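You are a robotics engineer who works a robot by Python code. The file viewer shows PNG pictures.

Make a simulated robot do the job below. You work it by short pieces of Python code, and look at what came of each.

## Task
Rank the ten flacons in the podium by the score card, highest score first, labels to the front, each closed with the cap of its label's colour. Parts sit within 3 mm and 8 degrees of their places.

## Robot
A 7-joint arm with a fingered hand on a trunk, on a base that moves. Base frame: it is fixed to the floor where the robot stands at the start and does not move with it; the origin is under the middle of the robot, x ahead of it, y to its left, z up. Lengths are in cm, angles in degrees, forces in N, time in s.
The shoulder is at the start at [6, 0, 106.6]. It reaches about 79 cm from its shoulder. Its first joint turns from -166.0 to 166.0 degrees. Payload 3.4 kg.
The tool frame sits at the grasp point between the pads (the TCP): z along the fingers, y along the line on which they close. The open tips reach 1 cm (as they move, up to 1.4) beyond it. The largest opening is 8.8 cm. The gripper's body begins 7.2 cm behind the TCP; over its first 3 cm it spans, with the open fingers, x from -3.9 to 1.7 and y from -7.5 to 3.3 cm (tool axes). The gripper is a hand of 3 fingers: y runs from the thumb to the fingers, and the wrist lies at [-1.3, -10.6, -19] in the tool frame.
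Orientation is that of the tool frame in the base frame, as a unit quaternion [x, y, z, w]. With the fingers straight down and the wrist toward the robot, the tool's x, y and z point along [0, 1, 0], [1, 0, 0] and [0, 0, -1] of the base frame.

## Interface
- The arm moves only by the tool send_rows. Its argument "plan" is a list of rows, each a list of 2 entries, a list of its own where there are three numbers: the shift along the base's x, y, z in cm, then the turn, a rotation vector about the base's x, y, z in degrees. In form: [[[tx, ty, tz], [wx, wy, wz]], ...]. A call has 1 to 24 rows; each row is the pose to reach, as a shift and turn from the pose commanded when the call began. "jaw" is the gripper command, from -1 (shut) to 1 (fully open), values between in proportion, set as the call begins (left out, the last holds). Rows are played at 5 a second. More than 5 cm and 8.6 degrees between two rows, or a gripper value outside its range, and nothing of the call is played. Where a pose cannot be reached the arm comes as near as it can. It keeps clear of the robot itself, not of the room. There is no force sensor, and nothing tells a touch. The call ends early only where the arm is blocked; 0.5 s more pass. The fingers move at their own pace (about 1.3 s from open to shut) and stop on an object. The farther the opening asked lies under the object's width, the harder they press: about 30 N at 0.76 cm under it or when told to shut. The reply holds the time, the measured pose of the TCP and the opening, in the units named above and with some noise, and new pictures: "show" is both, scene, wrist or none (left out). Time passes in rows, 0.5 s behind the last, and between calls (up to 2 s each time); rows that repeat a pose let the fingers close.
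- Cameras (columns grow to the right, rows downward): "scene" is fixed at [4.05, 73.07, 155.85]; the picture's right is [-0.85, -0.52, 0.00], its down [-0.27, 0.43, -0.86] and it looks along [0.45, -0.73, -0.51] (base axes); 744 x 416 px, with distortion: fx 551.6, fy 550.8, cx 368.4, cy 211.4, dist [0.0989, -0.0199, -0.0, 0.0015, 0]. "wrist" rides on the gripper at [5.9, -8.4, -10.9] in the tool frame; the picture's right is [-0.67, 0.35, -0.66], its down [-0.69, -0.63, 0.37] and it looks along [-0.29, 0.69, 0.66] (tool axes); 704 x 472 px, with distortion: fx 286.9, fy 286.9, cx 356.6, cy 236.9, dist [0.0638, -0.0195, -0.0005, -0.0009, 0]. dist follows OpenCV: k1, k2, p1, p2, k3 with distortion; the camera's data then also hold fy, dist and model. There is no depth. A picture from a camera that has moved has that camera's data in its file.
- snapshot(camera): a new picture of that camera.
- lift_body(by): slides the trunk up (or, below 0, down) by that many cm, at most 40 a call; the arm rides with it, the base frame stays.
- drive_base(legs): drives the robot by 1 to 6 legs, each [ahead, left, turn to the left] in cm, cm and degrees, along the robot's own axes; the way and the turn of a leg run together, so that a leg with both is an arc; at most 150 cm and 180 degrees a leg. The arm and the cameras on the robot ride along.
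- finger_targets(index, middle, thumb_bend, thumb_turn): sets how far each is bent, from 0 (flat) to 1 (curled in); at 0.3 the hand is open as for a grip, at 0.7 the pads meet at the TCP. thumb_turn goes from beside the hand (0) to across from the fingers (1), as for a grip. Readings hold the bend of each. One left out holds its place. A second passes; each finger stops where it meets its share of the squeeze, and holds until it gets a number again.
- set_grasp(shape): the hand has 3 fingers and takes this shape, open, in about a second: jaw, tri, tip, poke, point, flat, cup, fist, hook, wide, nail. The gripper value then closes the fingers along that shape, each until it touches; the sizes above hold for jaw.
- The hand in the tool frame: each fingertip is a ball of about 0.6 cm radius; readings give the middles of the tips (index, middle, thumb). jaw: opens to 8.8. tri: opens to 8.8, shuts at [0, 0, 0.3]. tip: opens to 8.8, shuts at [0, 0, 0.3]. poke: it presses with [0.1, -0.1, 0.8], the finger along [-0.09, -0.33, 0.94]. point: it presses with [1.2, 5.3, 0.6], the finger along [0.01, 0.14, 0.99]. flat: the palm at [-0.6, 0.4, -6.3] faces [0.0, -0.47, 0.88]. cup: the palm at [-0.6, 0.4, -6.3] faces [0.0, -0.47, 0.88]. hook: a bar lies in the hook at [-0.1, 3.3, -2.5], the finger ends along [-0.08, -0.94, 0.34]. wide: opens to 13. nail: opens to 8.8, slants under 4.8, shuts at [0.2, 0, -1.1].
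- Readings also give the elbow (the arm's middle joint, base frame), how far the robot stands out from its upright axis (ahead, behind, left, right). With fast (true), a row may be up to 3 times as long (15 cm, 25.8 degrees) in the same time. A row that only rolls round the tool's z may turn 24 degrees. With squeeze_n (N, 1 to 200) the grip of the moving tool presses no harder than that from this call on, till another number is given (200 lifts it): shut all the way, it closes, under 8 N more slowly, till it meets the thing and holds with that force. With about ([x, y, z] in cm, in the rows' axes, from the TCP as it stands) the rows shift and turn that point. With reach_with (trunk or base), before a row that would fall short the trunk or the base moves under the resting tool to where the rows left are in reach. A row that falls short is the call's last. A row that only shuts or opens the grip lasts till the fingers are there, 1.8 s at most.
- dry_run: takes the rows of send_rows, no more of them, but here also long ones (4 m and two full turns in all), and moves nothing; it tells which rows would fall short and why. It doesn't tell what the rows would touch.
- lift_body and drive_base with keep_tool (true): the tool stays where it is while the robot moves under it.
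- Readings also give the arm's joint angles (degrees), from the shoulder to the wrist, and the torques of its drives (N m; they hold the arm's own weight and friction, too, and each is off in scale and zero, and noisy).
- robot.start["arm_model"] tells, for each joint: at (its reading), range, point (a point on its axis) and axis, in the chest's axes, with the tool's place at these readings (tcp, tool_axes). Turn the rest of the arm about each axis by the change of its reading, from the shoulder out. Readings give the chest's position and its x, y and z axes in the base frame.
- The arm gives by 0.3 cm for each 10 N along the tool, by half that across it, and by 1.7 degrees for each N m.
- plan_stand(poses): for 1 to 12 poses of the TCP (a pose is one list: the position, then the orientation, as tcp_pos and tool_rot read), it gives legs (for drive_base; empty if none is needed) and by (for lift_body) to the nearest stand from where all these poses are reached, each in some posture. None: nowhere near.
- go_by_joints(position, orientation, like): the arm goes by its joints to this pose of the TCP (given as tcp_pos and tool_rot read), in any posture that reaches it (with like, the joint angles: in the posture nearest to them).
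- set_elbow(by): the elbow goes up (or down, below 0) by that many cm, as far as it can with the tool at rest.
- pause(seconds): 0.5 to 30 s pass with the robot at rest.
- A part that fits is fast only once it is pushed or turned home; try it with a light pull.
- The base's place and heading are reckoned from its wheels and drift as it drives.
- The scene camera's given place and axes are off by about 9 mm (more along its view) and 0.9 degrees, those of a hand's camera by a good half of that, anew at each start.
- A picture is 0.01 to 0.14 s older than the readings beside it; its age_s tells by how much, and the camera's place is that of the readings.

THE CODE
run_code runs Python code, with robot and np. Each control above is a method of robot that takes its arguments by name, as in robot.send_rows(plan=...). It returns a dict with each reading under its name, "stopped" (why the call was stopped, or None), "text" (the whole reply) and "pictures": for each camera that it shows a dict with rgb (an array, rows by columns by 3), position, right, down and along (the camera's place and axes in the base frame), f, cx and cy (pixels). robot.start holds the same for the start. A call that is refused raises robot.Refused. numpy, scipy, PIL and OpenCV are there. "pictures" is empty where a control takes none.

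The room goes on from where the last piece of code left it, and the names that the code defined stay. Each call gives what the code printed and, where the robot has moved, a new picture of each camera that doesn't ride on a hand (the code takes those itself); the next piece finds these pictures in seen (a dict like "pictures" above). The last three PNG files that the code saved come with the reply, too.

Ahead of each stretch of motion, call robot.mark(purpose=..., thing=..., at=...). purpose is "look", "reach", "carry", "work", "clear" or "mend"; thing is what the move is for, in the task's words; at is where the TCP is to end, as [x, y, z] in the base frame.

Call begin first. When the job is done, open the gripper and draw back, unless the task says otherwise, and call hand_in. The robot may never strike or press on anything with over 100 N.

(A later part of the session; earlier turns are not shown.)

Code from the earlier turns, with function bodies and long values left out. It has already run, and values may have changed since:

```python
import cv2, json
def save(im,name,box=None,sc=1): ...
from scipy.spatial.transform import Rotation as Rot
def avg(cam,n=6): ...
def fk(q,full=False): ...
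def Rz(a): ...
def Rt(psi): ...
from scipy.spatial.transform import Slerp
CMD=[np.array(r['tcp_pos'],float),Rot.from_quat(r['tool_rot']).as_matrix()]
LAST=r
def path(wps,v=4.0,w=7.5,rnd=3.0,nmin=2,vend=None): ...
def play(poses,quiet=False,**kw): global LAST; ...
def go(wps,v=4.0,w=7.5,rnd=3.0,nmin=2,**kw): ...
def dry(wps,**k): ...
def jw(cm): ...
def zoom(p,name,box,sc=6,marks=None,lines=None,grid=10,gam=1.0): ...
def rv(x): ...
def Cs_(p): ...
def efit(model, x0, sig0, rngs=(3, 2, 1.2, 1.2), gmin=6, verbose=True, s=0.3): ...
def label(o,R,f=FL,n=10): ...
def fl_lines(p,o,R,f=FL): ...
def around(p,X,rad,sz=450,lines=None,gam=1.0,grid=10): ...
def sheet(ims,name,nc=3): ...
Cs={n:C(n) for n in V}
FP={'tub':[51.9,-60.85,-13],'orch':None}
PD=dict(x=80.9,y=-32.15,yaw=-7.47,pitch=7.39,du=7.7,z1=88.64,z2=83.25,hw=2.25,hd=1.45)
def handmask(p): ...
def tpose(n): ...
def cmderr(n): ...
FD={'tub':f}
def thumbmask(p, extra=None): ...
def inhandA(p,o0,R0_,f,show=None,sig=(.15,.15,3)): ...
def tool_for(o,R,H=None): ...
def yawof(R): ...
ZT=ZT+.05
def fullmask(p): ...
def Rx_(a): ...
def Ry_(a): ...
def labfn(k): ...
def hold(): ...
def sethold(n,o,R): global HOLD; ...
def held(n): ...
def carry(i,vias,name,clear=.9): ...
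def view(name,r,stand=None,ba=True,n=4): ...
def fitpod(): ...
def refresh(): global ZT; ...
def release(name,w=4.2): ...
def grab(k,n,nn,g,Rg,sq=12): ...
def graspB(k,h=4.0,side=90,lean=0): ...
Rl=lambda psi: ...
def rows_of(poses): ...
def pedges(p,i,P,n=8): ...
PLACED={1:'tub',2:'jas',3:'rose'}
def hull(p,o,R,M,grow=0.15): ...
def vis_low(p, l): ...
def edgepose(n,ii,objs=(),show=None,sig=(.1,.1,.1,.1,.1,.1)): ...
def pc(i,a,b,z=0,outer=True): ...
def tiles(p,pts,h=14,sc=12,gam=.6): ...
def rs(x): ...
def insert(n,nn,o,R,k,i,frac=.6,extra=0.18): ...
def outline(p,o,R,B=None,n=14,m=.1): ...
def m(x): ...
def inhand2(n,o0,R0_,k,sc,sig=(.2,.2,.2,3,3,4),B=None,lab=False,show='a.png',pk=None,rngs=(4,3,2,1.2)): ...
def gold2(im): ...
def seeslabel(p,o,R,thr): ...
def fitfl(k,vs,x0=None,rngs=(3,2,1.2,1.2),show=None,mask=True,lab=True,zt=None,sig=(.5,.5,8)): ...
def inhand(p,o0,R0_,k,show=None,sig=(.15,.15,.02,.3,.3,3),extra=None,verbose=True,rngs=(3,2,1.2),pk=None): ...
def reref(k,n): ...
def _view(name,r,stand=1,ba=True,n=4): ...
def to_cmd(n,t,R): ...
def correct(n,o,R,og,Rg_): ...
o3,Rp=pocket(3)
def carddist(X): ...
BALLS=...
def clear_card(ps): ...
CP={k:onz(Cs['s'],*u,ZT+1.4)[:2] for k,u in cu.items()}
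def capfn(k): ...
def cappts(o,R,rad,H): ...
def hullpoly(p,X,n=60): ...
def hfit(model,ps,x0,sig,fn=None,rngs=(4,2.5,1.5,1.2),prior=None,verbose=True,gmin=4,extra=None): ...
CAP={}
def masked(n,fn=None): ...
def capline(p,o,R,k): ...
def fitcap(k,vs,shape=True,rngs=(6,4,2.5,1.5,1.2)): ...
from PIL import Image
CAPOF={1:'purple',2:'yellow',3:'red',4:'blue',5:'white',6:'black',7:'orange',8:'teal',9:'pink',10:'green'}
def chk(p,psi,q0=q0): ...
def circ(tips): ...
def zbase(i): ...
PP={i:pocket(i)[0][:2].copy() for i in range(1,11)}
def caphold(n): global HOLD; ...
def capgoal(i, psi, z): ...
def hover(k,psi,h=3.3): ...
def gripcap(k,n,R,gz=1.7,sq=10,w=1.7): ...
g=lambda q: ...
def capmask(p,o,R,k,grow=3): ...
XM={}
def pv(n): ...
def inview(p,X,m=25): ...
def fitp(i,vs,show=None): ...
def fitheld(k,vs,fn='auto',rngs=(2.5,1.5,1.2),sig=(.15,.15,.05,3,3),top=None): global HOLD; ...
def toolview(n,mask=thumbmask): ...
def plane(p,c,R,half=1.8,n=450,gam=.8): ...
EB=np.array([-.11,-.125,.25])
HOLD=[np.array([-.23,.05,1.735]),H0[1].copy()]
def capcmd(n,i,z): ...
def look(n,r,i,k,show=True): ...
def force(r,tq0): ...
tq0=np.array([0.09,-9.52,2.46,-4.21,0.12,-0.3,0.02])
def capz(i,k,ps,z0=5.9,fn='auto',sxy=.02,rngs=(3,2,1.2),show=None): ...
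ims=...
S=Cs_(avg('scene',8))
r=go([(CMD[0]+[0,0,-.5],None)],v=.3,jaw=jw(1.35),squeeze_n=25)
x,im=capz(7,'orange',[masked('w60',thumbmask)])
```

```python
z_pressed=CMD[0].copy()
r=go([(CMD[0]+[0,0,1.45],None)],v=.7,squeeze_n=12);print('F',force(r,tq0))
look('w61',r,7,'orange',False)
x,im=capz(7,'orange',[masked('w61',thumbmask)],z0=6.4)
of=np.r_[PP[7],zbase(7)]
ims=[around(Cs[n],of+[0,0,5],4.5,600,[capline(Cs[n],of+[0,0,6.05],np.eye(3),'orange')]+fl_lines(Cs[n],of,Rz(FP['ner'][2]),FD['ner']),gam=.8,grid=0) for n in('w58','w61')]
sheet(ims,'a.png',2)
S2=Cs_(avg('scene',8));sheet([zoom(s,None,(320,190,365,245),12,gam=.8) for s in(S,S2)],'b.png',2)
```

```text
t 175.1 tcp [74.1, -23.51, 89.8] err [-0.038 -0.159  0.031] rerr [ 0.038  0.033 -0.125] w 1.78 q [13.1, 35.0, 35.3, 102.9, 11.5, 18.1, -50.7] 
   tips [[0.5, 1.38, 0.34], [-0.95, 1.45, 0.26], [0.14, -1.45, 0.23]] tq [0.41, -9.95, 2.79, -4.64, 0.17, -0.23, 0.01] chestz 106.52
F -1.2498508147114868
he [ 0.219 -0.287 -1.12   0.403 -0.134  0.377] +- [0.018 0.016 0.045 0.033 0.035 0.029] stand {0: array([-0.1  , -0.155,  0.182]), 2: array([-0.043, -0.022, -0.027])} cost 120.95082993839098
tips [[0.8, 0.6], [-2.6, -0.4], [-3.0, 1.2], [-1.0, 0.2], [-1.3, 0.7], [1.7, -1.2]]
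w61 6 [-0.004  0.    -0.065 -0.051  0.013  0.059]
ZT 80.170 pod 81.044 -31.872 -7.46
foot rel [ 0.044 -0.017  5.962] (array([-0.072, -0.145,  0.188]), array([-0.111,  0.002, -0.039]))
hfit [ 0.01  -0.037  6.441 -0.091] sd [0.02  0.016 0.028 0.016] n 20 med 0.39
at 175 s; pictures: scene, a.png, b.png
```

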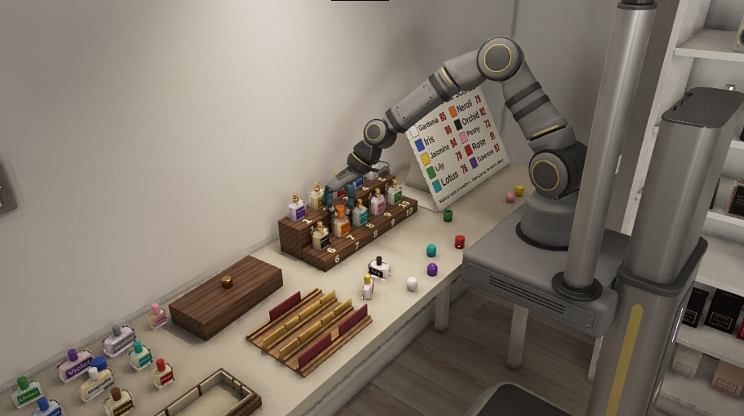

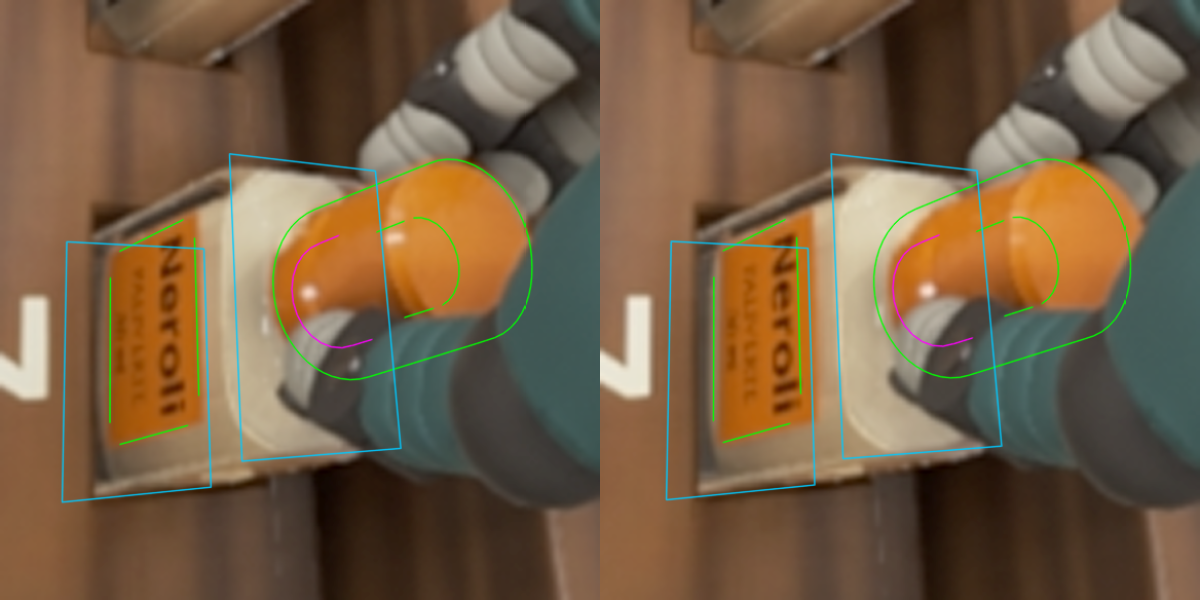

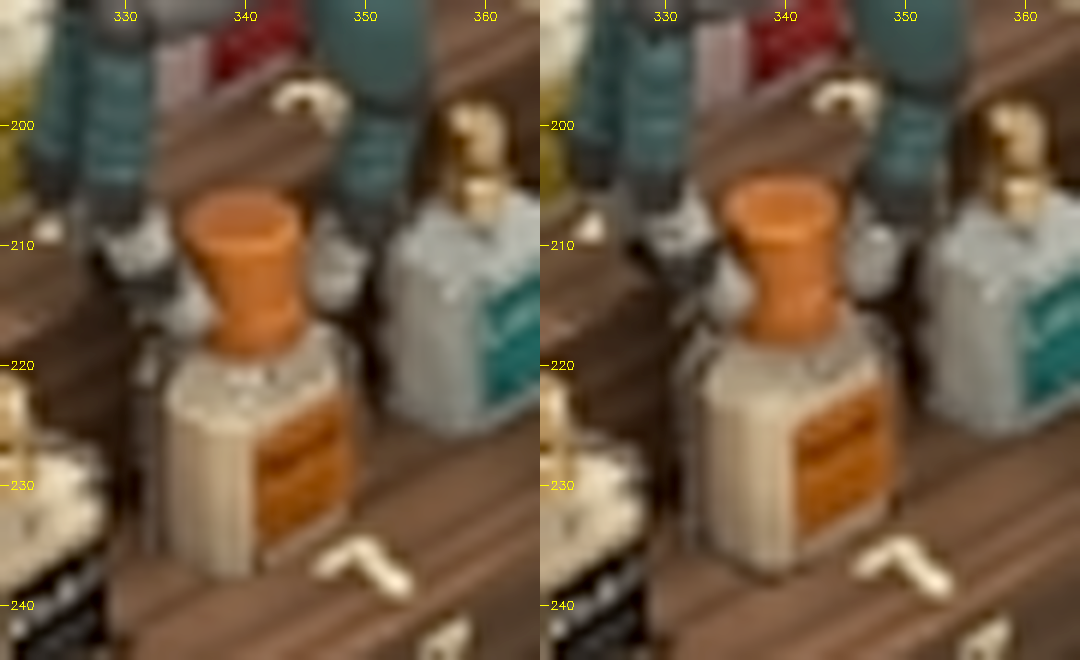

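```python
print(PD)
def fitlab(i,n,k,dz0=.3,sz=.4):
    # flacon pose from its label alone (shape known), z free
    kk=PLACED[i];f=FD[kk];p=masked(n);p['mask']=p['mask']|capmask(p,np.r_[PP[i],zbase(i)+6+dz0],np.eye(3),k);lf=labfn(kk)
    m=lambda x:[(p,l,lf) for l in label(np.r_[x[:2],zbase(i)+x[3]],Rz(x[2]),f)]
    x=efit(m,np.r_[PP[i],FP[kk][2],dz0],[.08,.08,2,sz],rngs=(4,2.5,1.5,1.2))
    return x,around(p,np.r_[PP[i],zbase(i)+5],4.5,600,fl_lines(p,np.r_[x[:2],zbase(i)+x[3]],Rz(x[2]),f),gam=.8,grid=0)
ims=[]
for n in('w56','w58','w60','w61'):
    x,im=fitlab(7,n,'orange',.2);ims.append(im)
sheet(ims[2:],'a.png',2)
```

```text
{'x': np.float64(81.04433486796238), 'y': np.float64(-31.87215898161067), 'yaw': np.float64(-7.456485122242755), 'pitch': np.float64(7.3920028399132), 'du': np.float64(7.7877408844162455), 'z1': np.float64(89.10167954234755), 'z2': np.float64(83.70014885523167), 'hw': np.float64(2.2252603011098895), 'hd': np.float64(1.4424010191739436), 'ch': np.float64(0.199292207536565), 'dep': np.float64(1.439636802774826)}
fit [ 74.204 -23.618  -8.653   0.016] 
  sd [0.032 0.012 0.362 0.068] n 40 / 40 med 0.06
fit [ 74.151 -23.64   -9.23    0.15 ] 
  sd [0.031 0.012 0.386 0.053] n 40 / 40 med 0.19
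fit [ 74.224 -23.626  -8.764   0.072] 
  sd [0.03  0.012 0.375 0.049] n 40 / 40 med 0.09
fit [ 74.201 -23.661  -8.941   0.447] 
  sd [0.037 0.015 0.45  0.061] n 36 / 40 med 0.17
at 175 s; pictures: a.png
```

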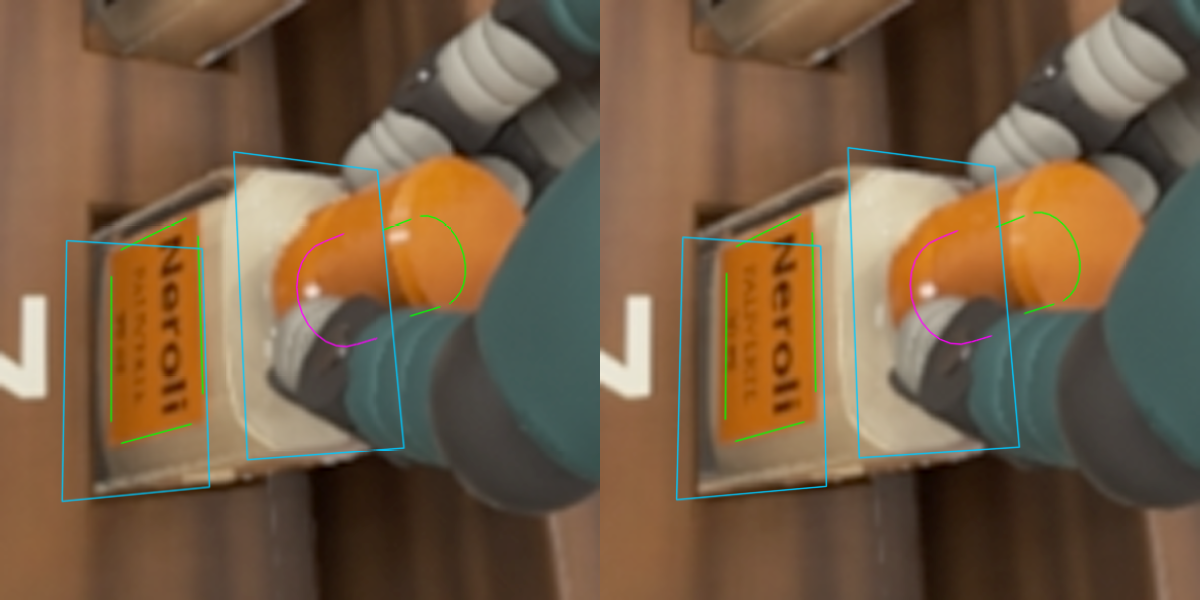

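```python
r=go([(CMD[0]+[0.02,0.05,-.58],None)],v=.6);print('F',force(r,tq0))
release('orange cap',3.9)
def tocap(k,psi,lift=3.4,mid=None,check=True):
    hov=hover(k,psi);a=CMD[0]+[0,0,lift];d=hov-a;d[2]=0;L=np.linalg.norm(d);d/=L
    R1=Rt(psi);Rm=Slerp([0,1],Rot.from_matrix([CMD[1],R1]))(.9).as_matrix()
    wps=[(a,None)]+(mid or [])+[(np.r_[(hov-d*2.5)[:2],88.3],Rm),(hov,R1)]
    ps=path(wps,rnd=2.);print('rows',len(ps),'card',round(clear_card(ps),1))
    if check: dry(wps,rnd=2.)
    return wps
wps=tocap('teal',75)
```

```text
t 176.2 tcp [74.02, -23.38, 89.57] err [-0.138 -0.079  0.381] rerr [-0.006 -0.073 -0.125] w 1.8 q [12.9, 35.6, 35.2, 102.9, 11.4, 17.6, -50.8] 
   tips [[0.5, 1.38, 0.34], [-0.95, 1.45, 0.26], [0.14, -1.45, 0.23]] tq [1.2, -8.35, 1.18, -2.97, -0.07, -0.23, -0.08] chestz 106.66
F 3.781135548846333
rows 9 card 17.1
every row is in reach
fingertips at the last pose, as now bent (base frame): [[52.6, -28.1, 85.0], [53.9, -28.6, 85.0], [51.8, -33.2, 85.1]]
at 178 s; pictures: scene
```

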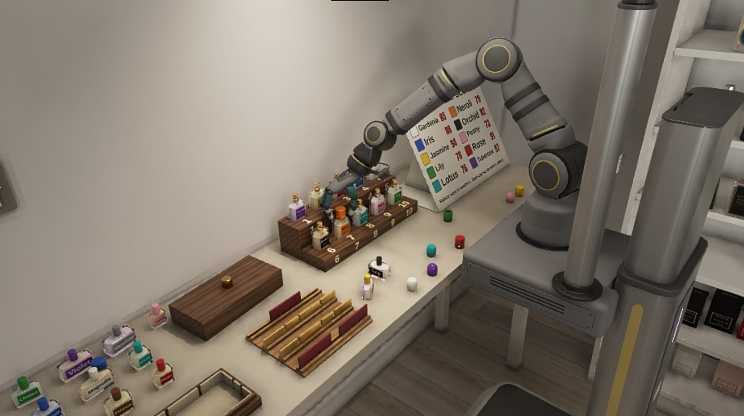

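```python
DONE={7}
def things(skip=()):
    L=[]
    for i in range(1,11):
        if i in skip: continue
        L.append(('p%d'%i,PP[i],1.25 if i in DONE else .8,zbase(i)+(8.75 if i in DONE else 7.85)));L.append(('b%d'%i,PP[i],2.4,zbase(i)+5.5))
    for k in CP:
        if k not in skip and k not in [CAPOF[i] for i in DONE]: L.append((k,CP[k],1.25,ZT+2.8))
    L+=[('tulip',np.array([59.1,-17.1]),2.6,ZT+5.6),('mimosa',np.array([57.5,-9]),2.6,ZT+5.6)]
    return L
def handballs(w,cap=False):
    h=w/2+.62;k=3.6+w*.22
    B=[((.5,h,.3),.6),((-.9,h,.3),.6),((0,-h,.3),.65),((.5,h+.7,-1.2),.75),((-.9,h+.7,-1.2),.75),((0,-h-.7,-1.3),.9),((.5,k-.8,-3),.85),((-.9,k-.8,-3),.85),((0,-k+1,-4),1.3),((-.2,2.8,-6.5),1.8)]
    B+=[(c,r_) for c,r_ in BALLS if c[2]<-7]
    if cap: B+=[((-.2,0,.55),1.3),((-.9,0,1.3),.5),((.5,0,1.3),.5),((-.2,.7,1.3),.5),((-.2,-.7,1.3),.5)]
    return B
def clearance(ps,w=3.9,cap=False,skip=(),balls=None):
    ps=[tuple(CMD)]+ps;D=[]
    for (a,Ra),(b,Rb) in zip(ps[:-1],ps[1:]):
        sl=Slerp([0,1],Rot.from_matrix([Ra,Rb]))
        D+=[(a+(b-a)*s,sl(s).as_matrix()) for s in np.linspace(0,1,8)]
    B=balls or handballs(w,cap);C_=np.array([c for c,_ in B],float);rr=np.array([x for _,x in B])
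    X=np.array([P_+EB*[1,1,.4]+C_@R_.T for P_,R_ in D]);out={}
    for nm,xy,rad,top in things(skip):
        dh=np.linalg.norm(X[...,:2]-xy,axis=2)-rad;dz=X[...,2]-top
        d=np.where((dh>0)&(dz>0),np.hypot(dh,dz),np.maximum(dh,dz))-rr;out[nm]=round(float(d.min()),2)
    out['table']=round(float((X[...,2]-rr).min()-ZT),2);out['card']=round(float(clear_card(D)),2)
    out['wall']=round(float(8.6-(((X-o3)@Rp)[...,0]+rr).max()),2)
    return dict(sorted(out.items(),key=lambda a:a[1])[:6])
def tocap(k,psi,lift=4.2,mid=None,check=True,R1=None,hov=None):
    hov=hover(k,psi) if hov is None else hov;a=CMD[0]+[0,0,lift];d=hov-a;d[2]=0;L=np.linalg.norm(d);d/=L
    R1=Rt(psi) if R1 is None else R1;sl=Slerp([0,1],Rot.from_matrix([CMD[1],R1]))
    wps=[(a,None),(a+d*4.5,sl(.15).as_matrix())]+(mid or [])+[(np.r_[(hov-d*2.5)[:2],88.3],sl(.92).as_matrix()),(hov,R1)]
    ps=path(wps,v=3.6,rnd=2.);print('rows',len(ps),clearance(ps))
    if check: print(robot.dry_run(plan=rows_of(ps))['text'])
    return ps
ps=tocap('teal',75)
```

```text
rows 10 {'p7': 0.55, 'b7': 0.59, 'teal': 1.72, 'b6': 2.33, 'b2': 2.4, 'b8': 2.89}
every row is in reach
fingertips at the last pose, as now bent (base frame): [[52.6, -28.1, 85.0], [53.9, -28.6, 85.0], [51.8, -33.2, 85.1]]
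at 178 s; pictures: scene
```

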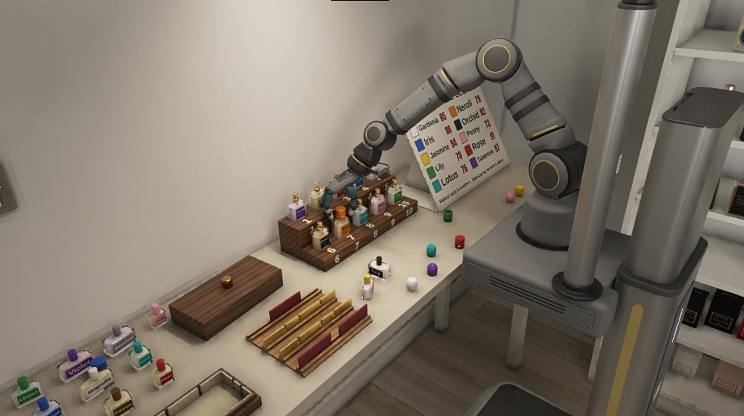

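```python
def lagged(ps):
    ps=[tuple(CMD)]+ps+[ps[-1]]*4;t=np.arange(len(ps))*.2;ts=np.arange(0,t[-1],.025)
    P=np.array([np.interp(ts,t,[a[j] for a,_ in ps]) for j in range(3)]).T
    W=np.array([Rot.from_matrix(b@CMD[1].T).as_rotvec() for _,b in ps]);W=np.array([np.interp(ts,t,W[:,j]) for j in range(3)]).T
    X=np.c_[P,W]
    for _ in range(2):
        for j in range(1,len(X)): X[j]=X[j-1]+(X[j]-X[j-1])*.2
    return [(x[:3],Rot.from_rotvec(x[3:]).as_matrix()@CMD[1]) for x in X[::2]]
def clearance(ps,w=3.9,cap=False,skip=(),balls=None):
    D=lagged(ps)+ps
    B=balls or handballs(w,cap);C_=np.array([c for c,_ in B],float);rr=np.array([x for _,x in B])
    X=np.array([P_+EB*[1,1,.4]+C_@R_.T for P_,R_ in D]);out={}
    for nm,xy,rad,top in things(skip):
        dh=np.linalg.norm(X[...,:2]-xy,axis=2)-rad;dz=X[...,2]-top
        d=np.where((dh>0)&(dz>0),np.hypot(dh,dz),np.maximum(dh,dz))-rr;out[nm]=round(float(d.min()),2)
    out['table']=round(float((X[...,2]-rr).min()-ZT),2);out['card']=round(float(clear_card(D)),2)
    out['wall']=round(float(8.6-(((X-o3)@Rp)[...,0]+rr).max()),2)
    return dict(sorted(out.items(),key=lambda a:a[1])[:6])
c=clearance(ps);print(c)
def reachcap(k,ps,n,**kw):
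    robot.mark(purpose='reach',thing=k+' cap',at=np.r_[CP[k],ZT+1.7].round(1).tolist())
    r=play(ps,**kw);p=view(n,r);print(cmderr(n))
    t,Rw=tpose(n);q=toolview(n);c=CAP[k]
    ims=[around(p,np.r_[CP[k],ZT+1.4],2.6,450,[capline(p,np.r_[CP[k],ZT],np.eye(3),k)],gam=.8,grid=0)]+[plane(q,Rw.T@(np.r_[CP[k],ZT+z]-t),np.eye(3)) for z in (c['H'],0)]
    sheet(ims,'a.png');save(p['rgb'],'w.png',sc=2)
if min(c.values())>.3: reachcap('teal',ps,'w62')
```

```text
{'p7': 0.37, 'b7': 0.59, 'teal': 1.72, 'b6': 2.33, 'b2': 2.4, 'b8': 2.89}
t 180.2 tcp [52.45, -30.73, 85.39] err [ 0.025 -0.098  0.22 ] rerr [-0.341  0.045  0.068] w 3.94 q [69.4, 32.8, 69.4, 144.3, 17.2, 21.4, -102.7] 
   tips [[0.45, 2.52, 0.39], [-0.89, 2.56, 0.32], [-0.02, -2.68, 0.18]] tq [-0.44, -4.59, 2.28, -2.57, 0.11, 0.2, 0.06] chestz 106.65
he [ 0.218 -0.286 -1.116  0.403 -0.135  0.373] +- [0.018 0.016 0.045 0.033 0.035 0.029] stand {0: array([-0.1  , -0.158,  0.181]), 2: array([-0.046, -0.023, -0.025])} cost 121.98471880521741
tips [[0.8, 0.6], [-2.6, -0.4], [-3.0, 1.2], [-1.0, 0.2], [-1.2, 0.7], [1.7, -1.2]]
w62 2 [-0.01   0.056  0.008  0.012 -0.006  0.064]
ZT 80.166 pod 81.044 -31.871 -7.44
(array([ 0.03 , -0.11 ,  0.273]), array([-0.272,  0.086,  0.062]))
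at 180 s; pictures: scene, a.png, w.png
```

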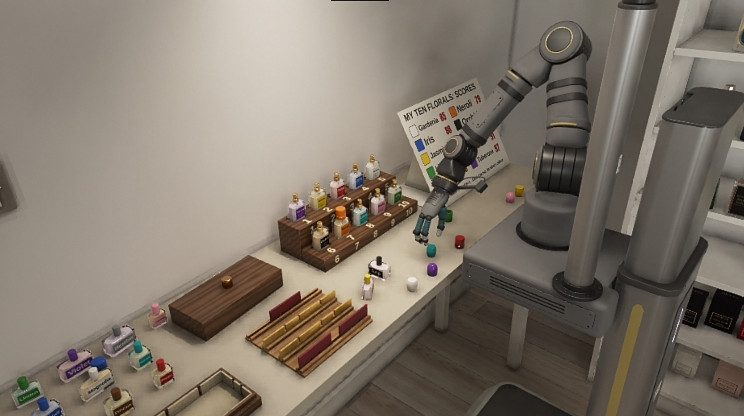

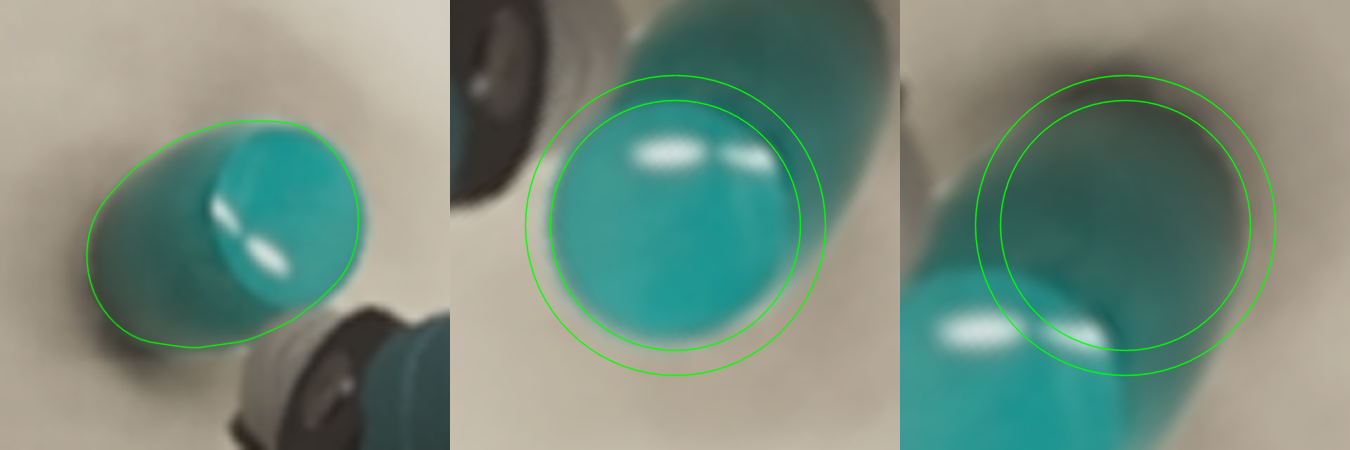

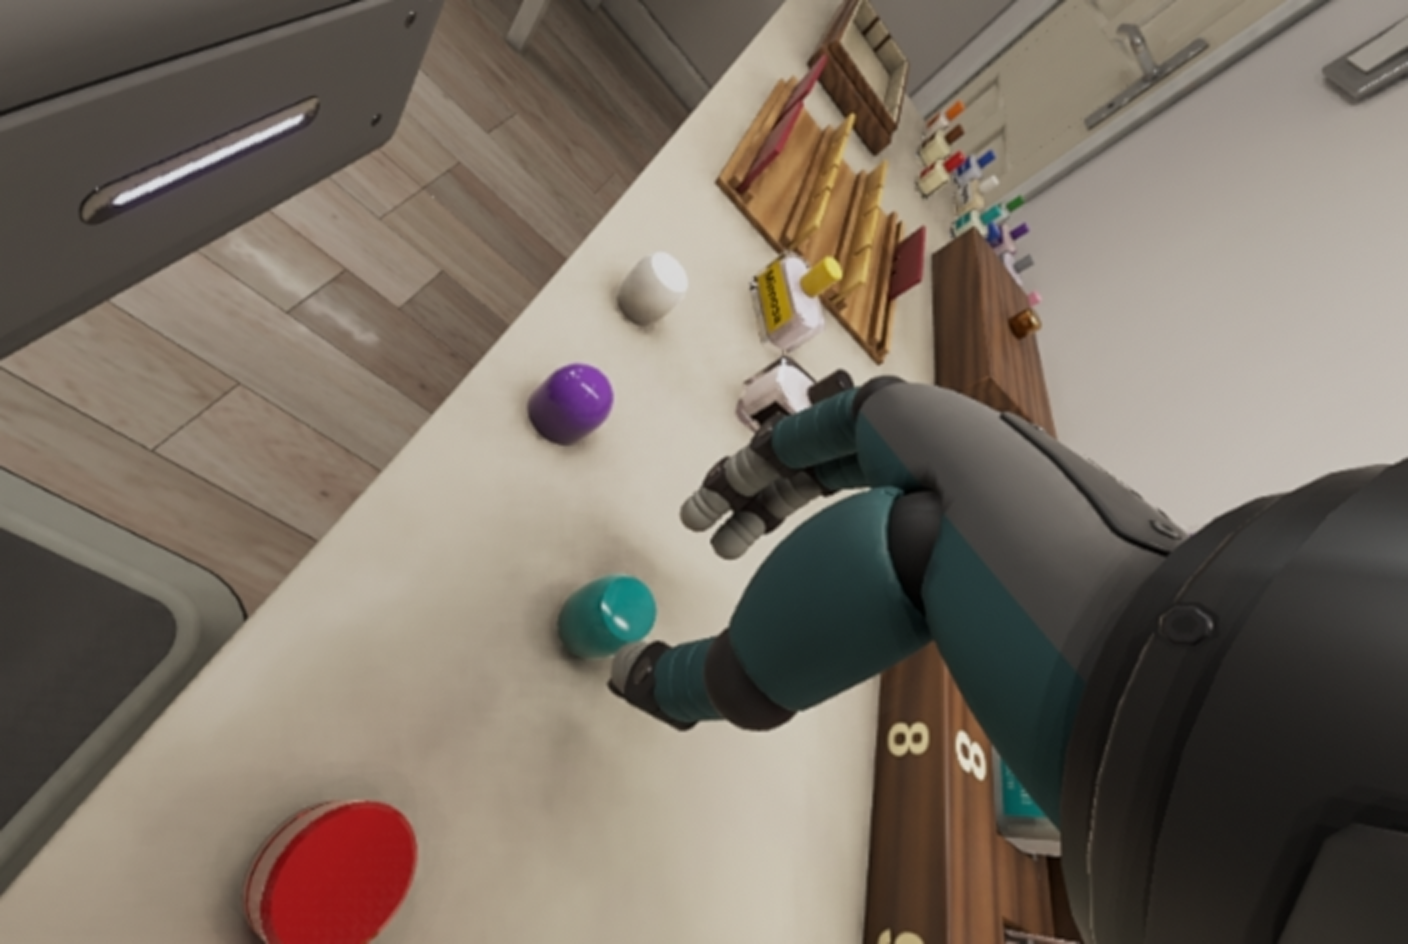

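```python
def nudge(k,n,dx,dy):
    t,Rw=tpose(n);CP[k]=CP[k]+(Rw@[dx,dy,0])[:2]
nudge('teal','w62',-.05,-.05);OFF=np.array([-.08,-.03,0])
CAP['teal']=dict(rad=np.array([1.0,1.15,1.21,1.17,1.08,1.0,.93]),H=2.68)
def heldshow(n,k,name='a.png',extra=[]):
    q=toolview(n);c=CAP[k];R=HOLD[1];Rp_=Rot.align_vectors([-R[:,2]],[[0,0,1]])[0].as_matrix()
    ims=[around(q,HOLD[0]+R[:,2]*1.4,2.6,450,[capline(q,*HOLD,k)],gam=.8,grid=0)]+[plane(q,HOLD[0]+R[:,2]*z,Rp_) for z in (c['H'],0)]
    if name: sheet(ims+extra,name)
    return ims
def grip(k,n0,n,psi,**kw):
    r=gripcap(k,n0,Rt(psi),**kw);view(n,r);print(cmderr(n),circ(r['fingertips']),r['bend']);caphold(n);heldshow(n,k)
grip('teal','w62','w63',75,gz=1.65)
```

```text
t 183.9 tcp [52.37, -30.76, 81.78] err [-0.07  -0.039  0.22 ] rerr [-0.449  0.139  0.092] w 1.98 q [61.1, 40.1, 58.6, 143.1, 12.9, 15.0, -104.4] 
   tips [[0.5, 1.43, 0.22], [-0.92, 1.58, 0.3], [-0.02, -1.55, 0.22]] tq [0.1, -5.64, 2.89, -1.56, 0.11, 0.14, 0.04] chestz 106.65
few features 0
ZT 80.166 pod 81.044 -31.870 -7.45
(array([-0.212, -0.104,  0.238]), array([-0.407,  0.366,  0.137])) (array([-0.364,  0.045]), np.float64(1.632130098164517), array([ 58.03 , 109.91 , -77.826])) [0.62, 0.62, 0.61, 1.0]
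HOLD [-0.369  0.054  1.631] [-0.427  0.076 75.112]
at 184 s; pictures: scene, a.png
```

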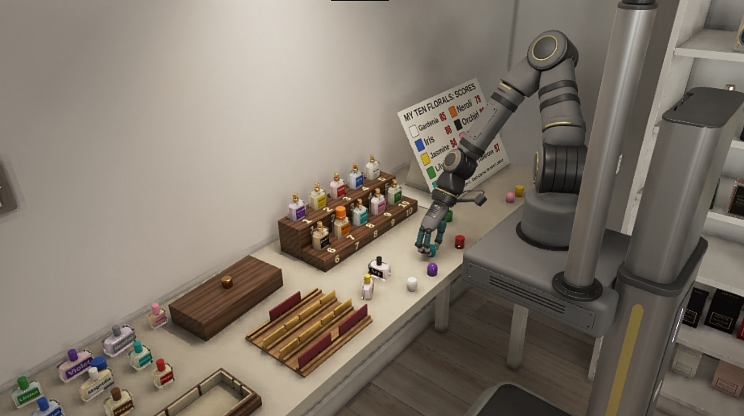

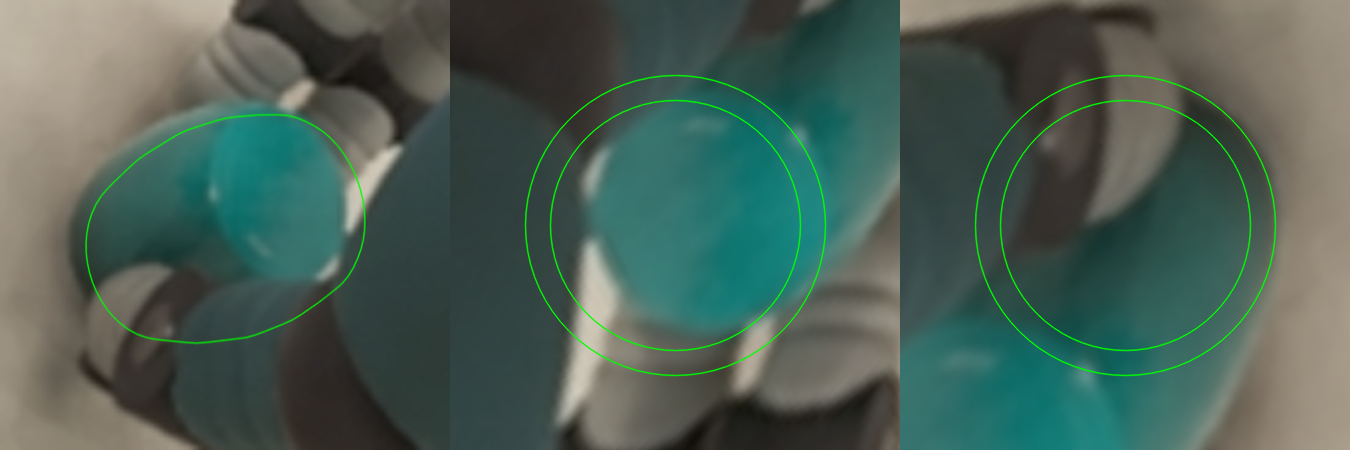

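```python
HOLD[0][:2]=[-.15,-.02]
ims=fitp(8,['w52','w53','w55','w56']);sheet(ims,'a.png',4)
def topump(i,psi,k,gap=1.3,mid=None,rise=3.5,check=True,back=6.):
    t,R=capgoal(i,psi,7.8+gap);t=t-EB;a=CMD[0]+[0,0,rise];d=t-a;d[2]=0;d/=np.linalg.norm(d)
    sl=Slerp([0,1],Rot.from_matrix([CMD[1],R]))
    wps=[(a+d*.5,None)]+(mid or [])+[(t-d*back+[0,0,.7],sl(.9).as_matrix()),(t+[0,0,.7]-d*.8,R),(t,R)]
    ps=path(wps,v=3.4,rnd=2.5);print('rows',len(ps),clearance(ps,2.,True,skip=(k,)))
    if check: print(robot.dry_run(plan=rows_of(ps))['text'])
    return ps
ps=topump(8,62,'teal')
```

```text
fit [ 73.409 -30.951  -8.25    1.653   4.313   1.462   1.443   7.762] 
  sd [0.005 0.004 0.12  0.009 0.008 0.004 0.006 0.007] n 231 / 312 med 0.23
8 lotus off pocket centre [ 0.099 -0.078] yaw -0.8025594489582062
rows 10 {'table': -0.36, 'p8': 0.88, 'b8': 3.23, 'b3': 3.37, 'purple': 3.49, 'red': 3.75}
every row is in reach
fingertips at the last pose, as now bent (base frame): [[73.7, -29.2, 92.5], [74.9, -29.9, 92.5], [72.7, -32.2, 92.6]]
at 184 s; pictures: scene, a.png
```

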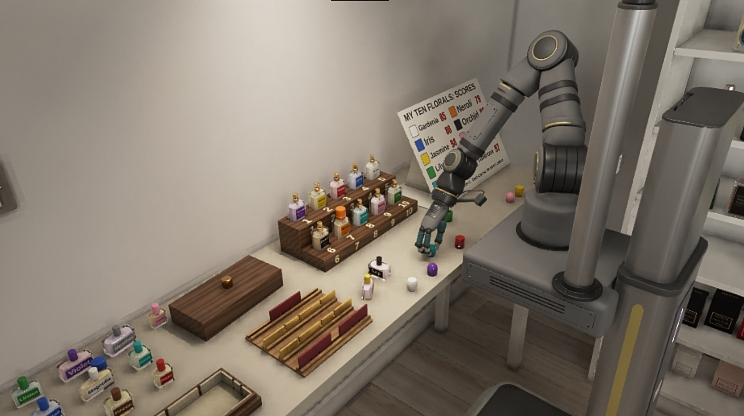

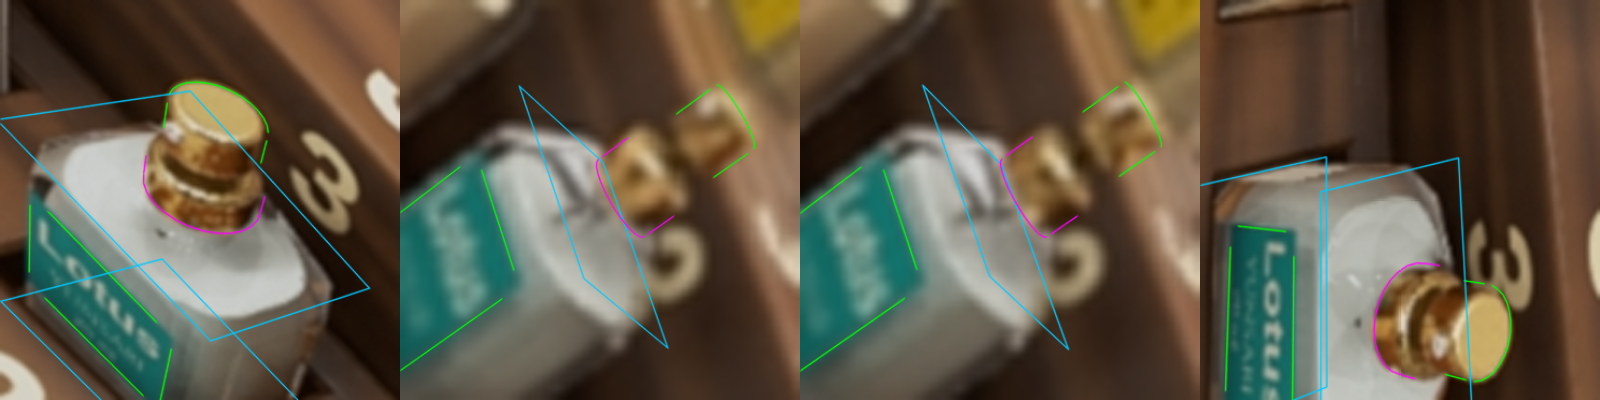

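```python
def carry(i,k,ps,n):
    robot.mark(purpose='carry',thing=k+' cap',at=(ps[-1][0]-[0,0,3.2]).round(1).tolist())
    r=play(ps);p=view(n,r);print(cmderr(n),circ(r['fingertips']))
    XM[n]=capmask(p,*held(n),k)
    im=heldshow(n,k,None);old=PP[i].copy()
    im2=fitp(i,[n]);print('pump single',PP[i],'before',old);PP[i]=(PP[i]+old)/2
    sheet(im+[cv2.resize(im2[0],(450,450))],'a.png',4);return r
r=carry(8,'teal',ps,'w64')
```

```text
t 186.4 tcp [73.64, -30.72, 92.91] err [0.234 0.012 0.171] rerr [-0.215  0.252  0.345] w 1.98 q [32.1, 38.9, 46.8, 95.9, 9.1, 39.5, -72.3] 
   tips [[0.5, 1.43, 0.22], [-0.92, 1.58, 0.3], [-0.02, -1.55, 0.22]] tq [0.07, -9.02, 3.34, -3.98, 0.3, -0.17, 0.0] chestz 106.61
he [ 0.22  -0.283 -1.113  0.412 -0.132  0.372] +- [0.018 0.016 0.044 0.033 0.035 0.029] stand {0: array([-0.1  , -0.162,  0.183]), 2: array([-0.047, -0.021, -0.025])} cost 126.06730948058396
tips [[0.9, 0.6], [-2.5, -0.4], [-2.9, 1.2], [-0.9, 0.2], [-1.2, 0.7], [1.8, -1.2]]
w64 7 [-0.06  -0.007  0.068 -0.018  0.041  0.077]
ZT 80.156 pod 81.044 -31.869 -7.45
(array([-0.   , -0.129,  0.306]), array([-0.07 ,  0.274,  0.244])) (array([-0.364,  0.045]), np.float64(1.632130098164517), array([ 58.03 , 109.91 , -77.826]))
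fit [ 73.385 -30.906  -8.685   1.591   4.266   1.532   1.394   7.8  ] 
  sd [0.012 0.008 0.341 0.032 0.028 0.012 0.013 0.02 ] n 52 / 78 med 0.16
8 lotus off pocket centre [ 0.067 -0.038] yaw -1.2373507792859249
pump single [ 73.385 -30.906] before [ 73.409 -30.951]
at 186 s; pictures: scene, a.png
```

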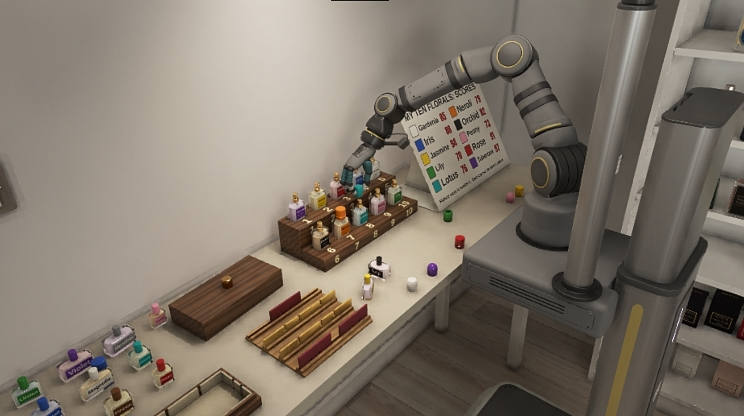

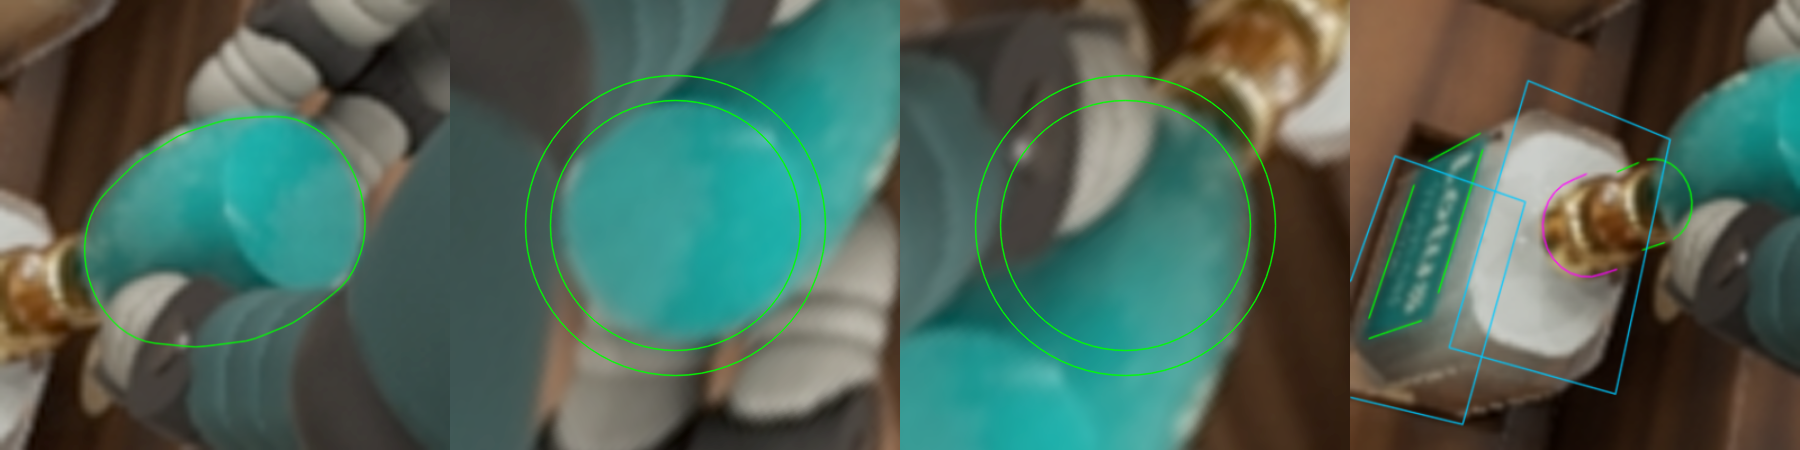

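```python
HOLD[0][:2]=[-.12,-.03]
def seton(i,k,n0,n,z=5.75):
    global tq0
    tq0=np.array(LAST['joint torques'])
    c1=capcmd(n0,i,8.35);c2=capcmd(n0,i,z);print('corr',c1[0]-CMD[0])
    r=go([c1,c2],v=.85,rnd=.3);print('F',force(r,tq0))
    p=view(n,r);o,Rc=held(n);of=np.r_[PP[i],zbase(i)];print('foot rel',o-of,cmderr(n))
    x,im=capz(i,k,[masked(n,thumbmask)],z0=6.0)
    ims=[around(p,of+[0,0,5.5],4,450,[capline(p,of+[0,0,6.0],np.eye(3),k)]+fl_lines(p,of,Rz(FP[PLACED[i]][2]),FD[PLACED[i]]),gam=.8,grid=0),around(p,of+[0,0,5.5],4,450,gam=.8,grid=0)]
    sheet(ims+im,'a.png');return r
r=seton(8,'teal','w64','w65')
```

```text
corr [-0.009  0.018 -0.775]
t 188.0 tcp [73.36, -30.73, 89.8] err [-0.037 -0.017  0.436] rerr [-0.188  0.171  0.088] w 1.85 q [31.4, 42.8, 45.5, 97.3, 8.2, 35.0, -74.2] 
   tips [[0.6, 1.18, 0.37], [-0.95, 1.3, 0.31], [0.04, -1.37, 0.13]] tq [-0.07, -6.98, 1.76, -2.03, -0.19, -0.14, -0.07] chestz 106.63
F 6.840504993190326
he [ 0.222 -0.282 -1.109  0.416 -0.13   0.373] +- [0.018 0.016 0.044 0.033 0.035 0.029] stand {0: array([-0.101, -0.166,  0.187]), 2: array([-0.046, -0.02 , -0.026])} cost 131.25465245537168
tips [[0.9, 0.6], [-2.5, -0.4], [-2.8, 1.2], [-0.8, 0.2], [-1.1, 0.8], [1.9, -1.1]]
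w65 7 [-0.036  0.028  0.121  0.071  0.01  -0.015]
ZT 80.147 pod 81.043 -31.867 -7.45
foot rel [ 0.02  -0.006  5.944] (array([-0.063, -0.13 ,  0.451]), array([-0.08 ,  0.147, -0.03 ]))
hfit [ 0.008 -0.012  6.729 -0.016] sd [0.019 0.016 0.025 0.015] n 20 med 0.31
at 188 s; pictures: scene, a.png
```

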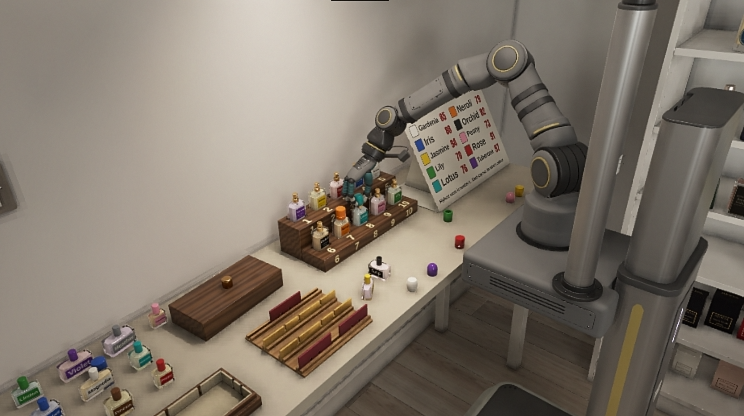

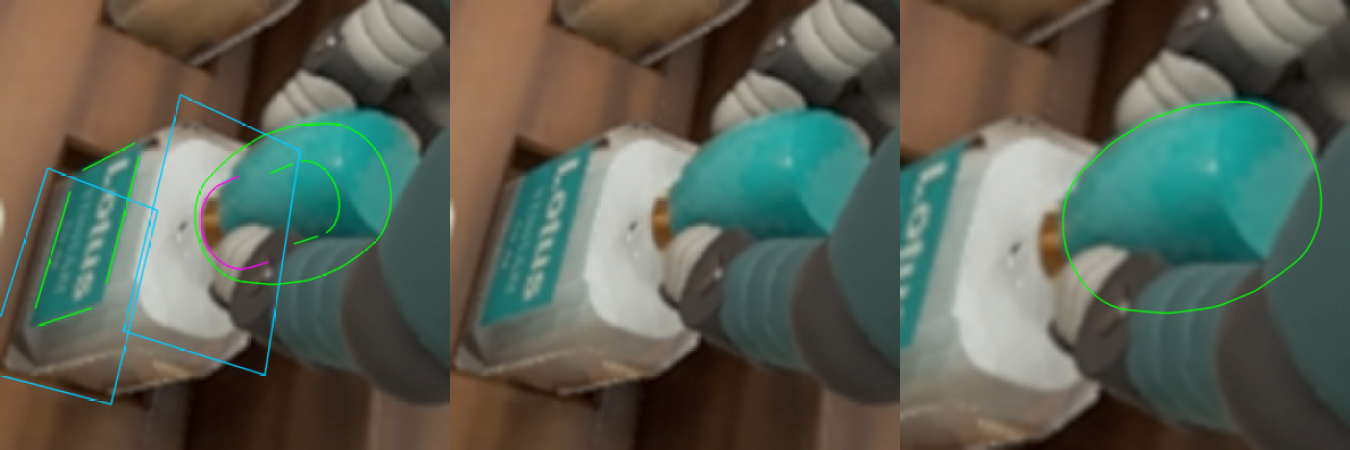

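```python
of=np.r_[PP[8],zbase(8)];p=Cs['w65']
S=Cs_(avg('scene',8))
x,im=fitlab(8,'w65','teal',0,.05)
pm=masked('w65',thumbmask);c=CAP['teal']
x,_=hfit(lambda x:cappts(of+x[:3],rv([x[3],x[4],0]),c['rad'],c['H']),[pm],[0,0,6.6,0,0],[.1,.1,.3,8,8],capfn('teal'),(3,2,1.2))
ims=[around(p,of+[0,0,7],3,600,gam=.8,grid=0),around(p,of+[0,0,7],3,600,[capline(p,of+x[:3],rv([x[3],x[4],0]),'teal')],gam=.8,grid=0),around(S,of+[0,0,6],5,600,gam=.7,grid=0),around(S,of+[0,0,6],5,600,[capline(S,of+x[:3],rv([x[3],x[4],0]),'teal')],gam=.7,grid=0)]
sheet(ims,'a.png',2)
```

```text
fit [ 73.388 -30.899  -8.844  -0.007] 
  sd [0.021 0.016 0.267 0.042] n 40 / 40 med 0.13
hfit [ 0.032 -0.081  6.646 -3.709  1.961] sd [0.067 0.051 0.121 1.446 2.212] n 19 med 0.19
at 188 s; pictures: a.png
```

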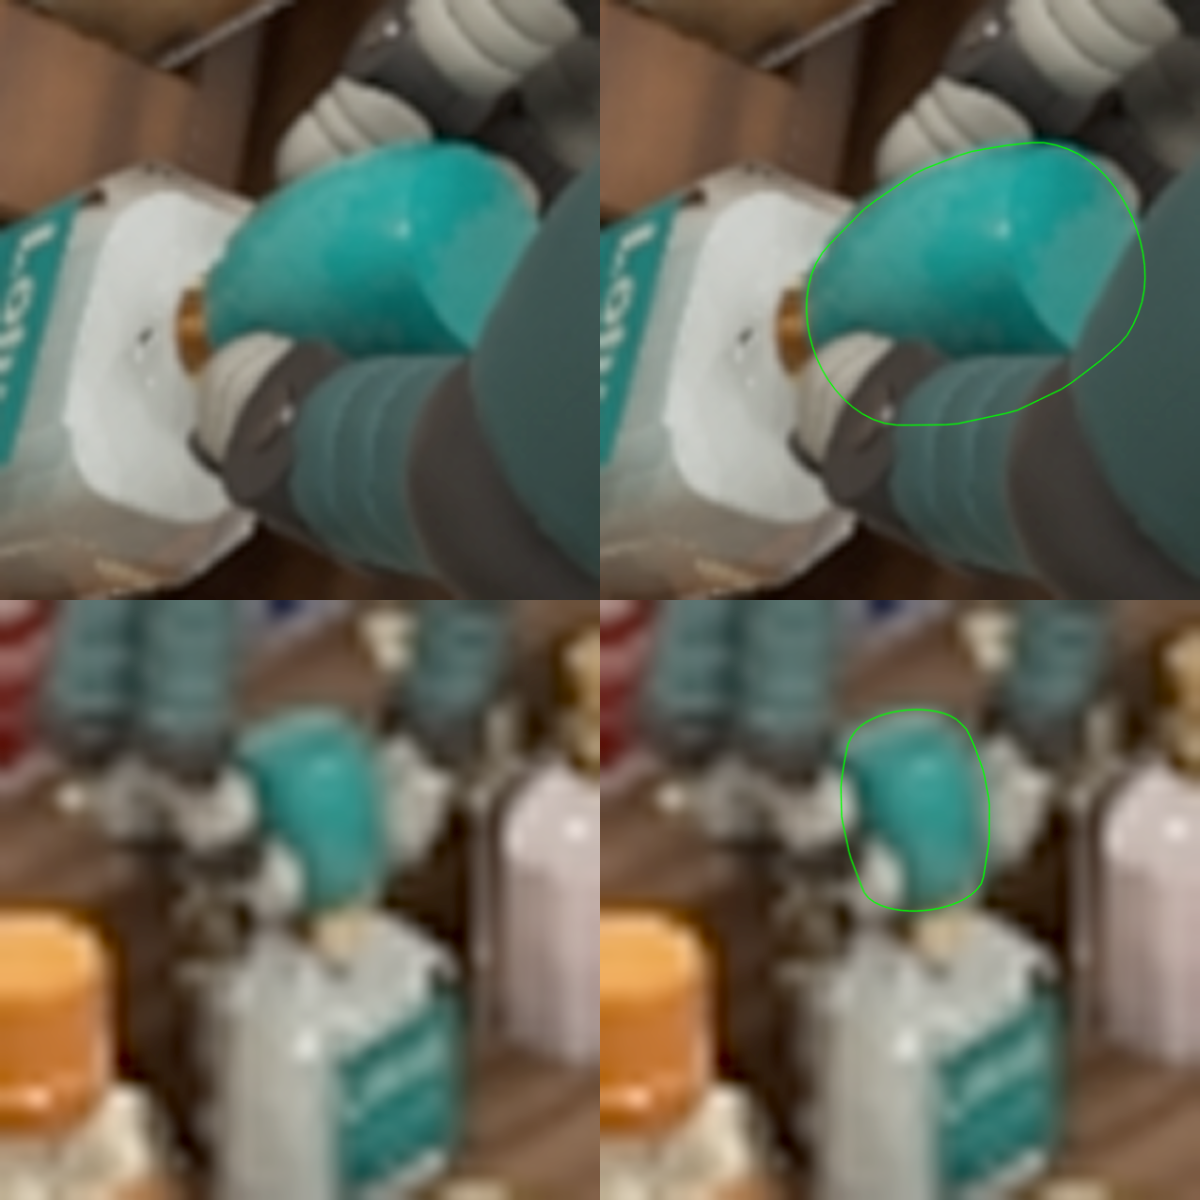

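```python
ims=[zoom(Cs[n],None,(300,255,390,335),9,gam=.8) for n in('w64','w65')]
sheet(ims,'a.png',2)
```

```text
at 188 s; pictures: a.png
```

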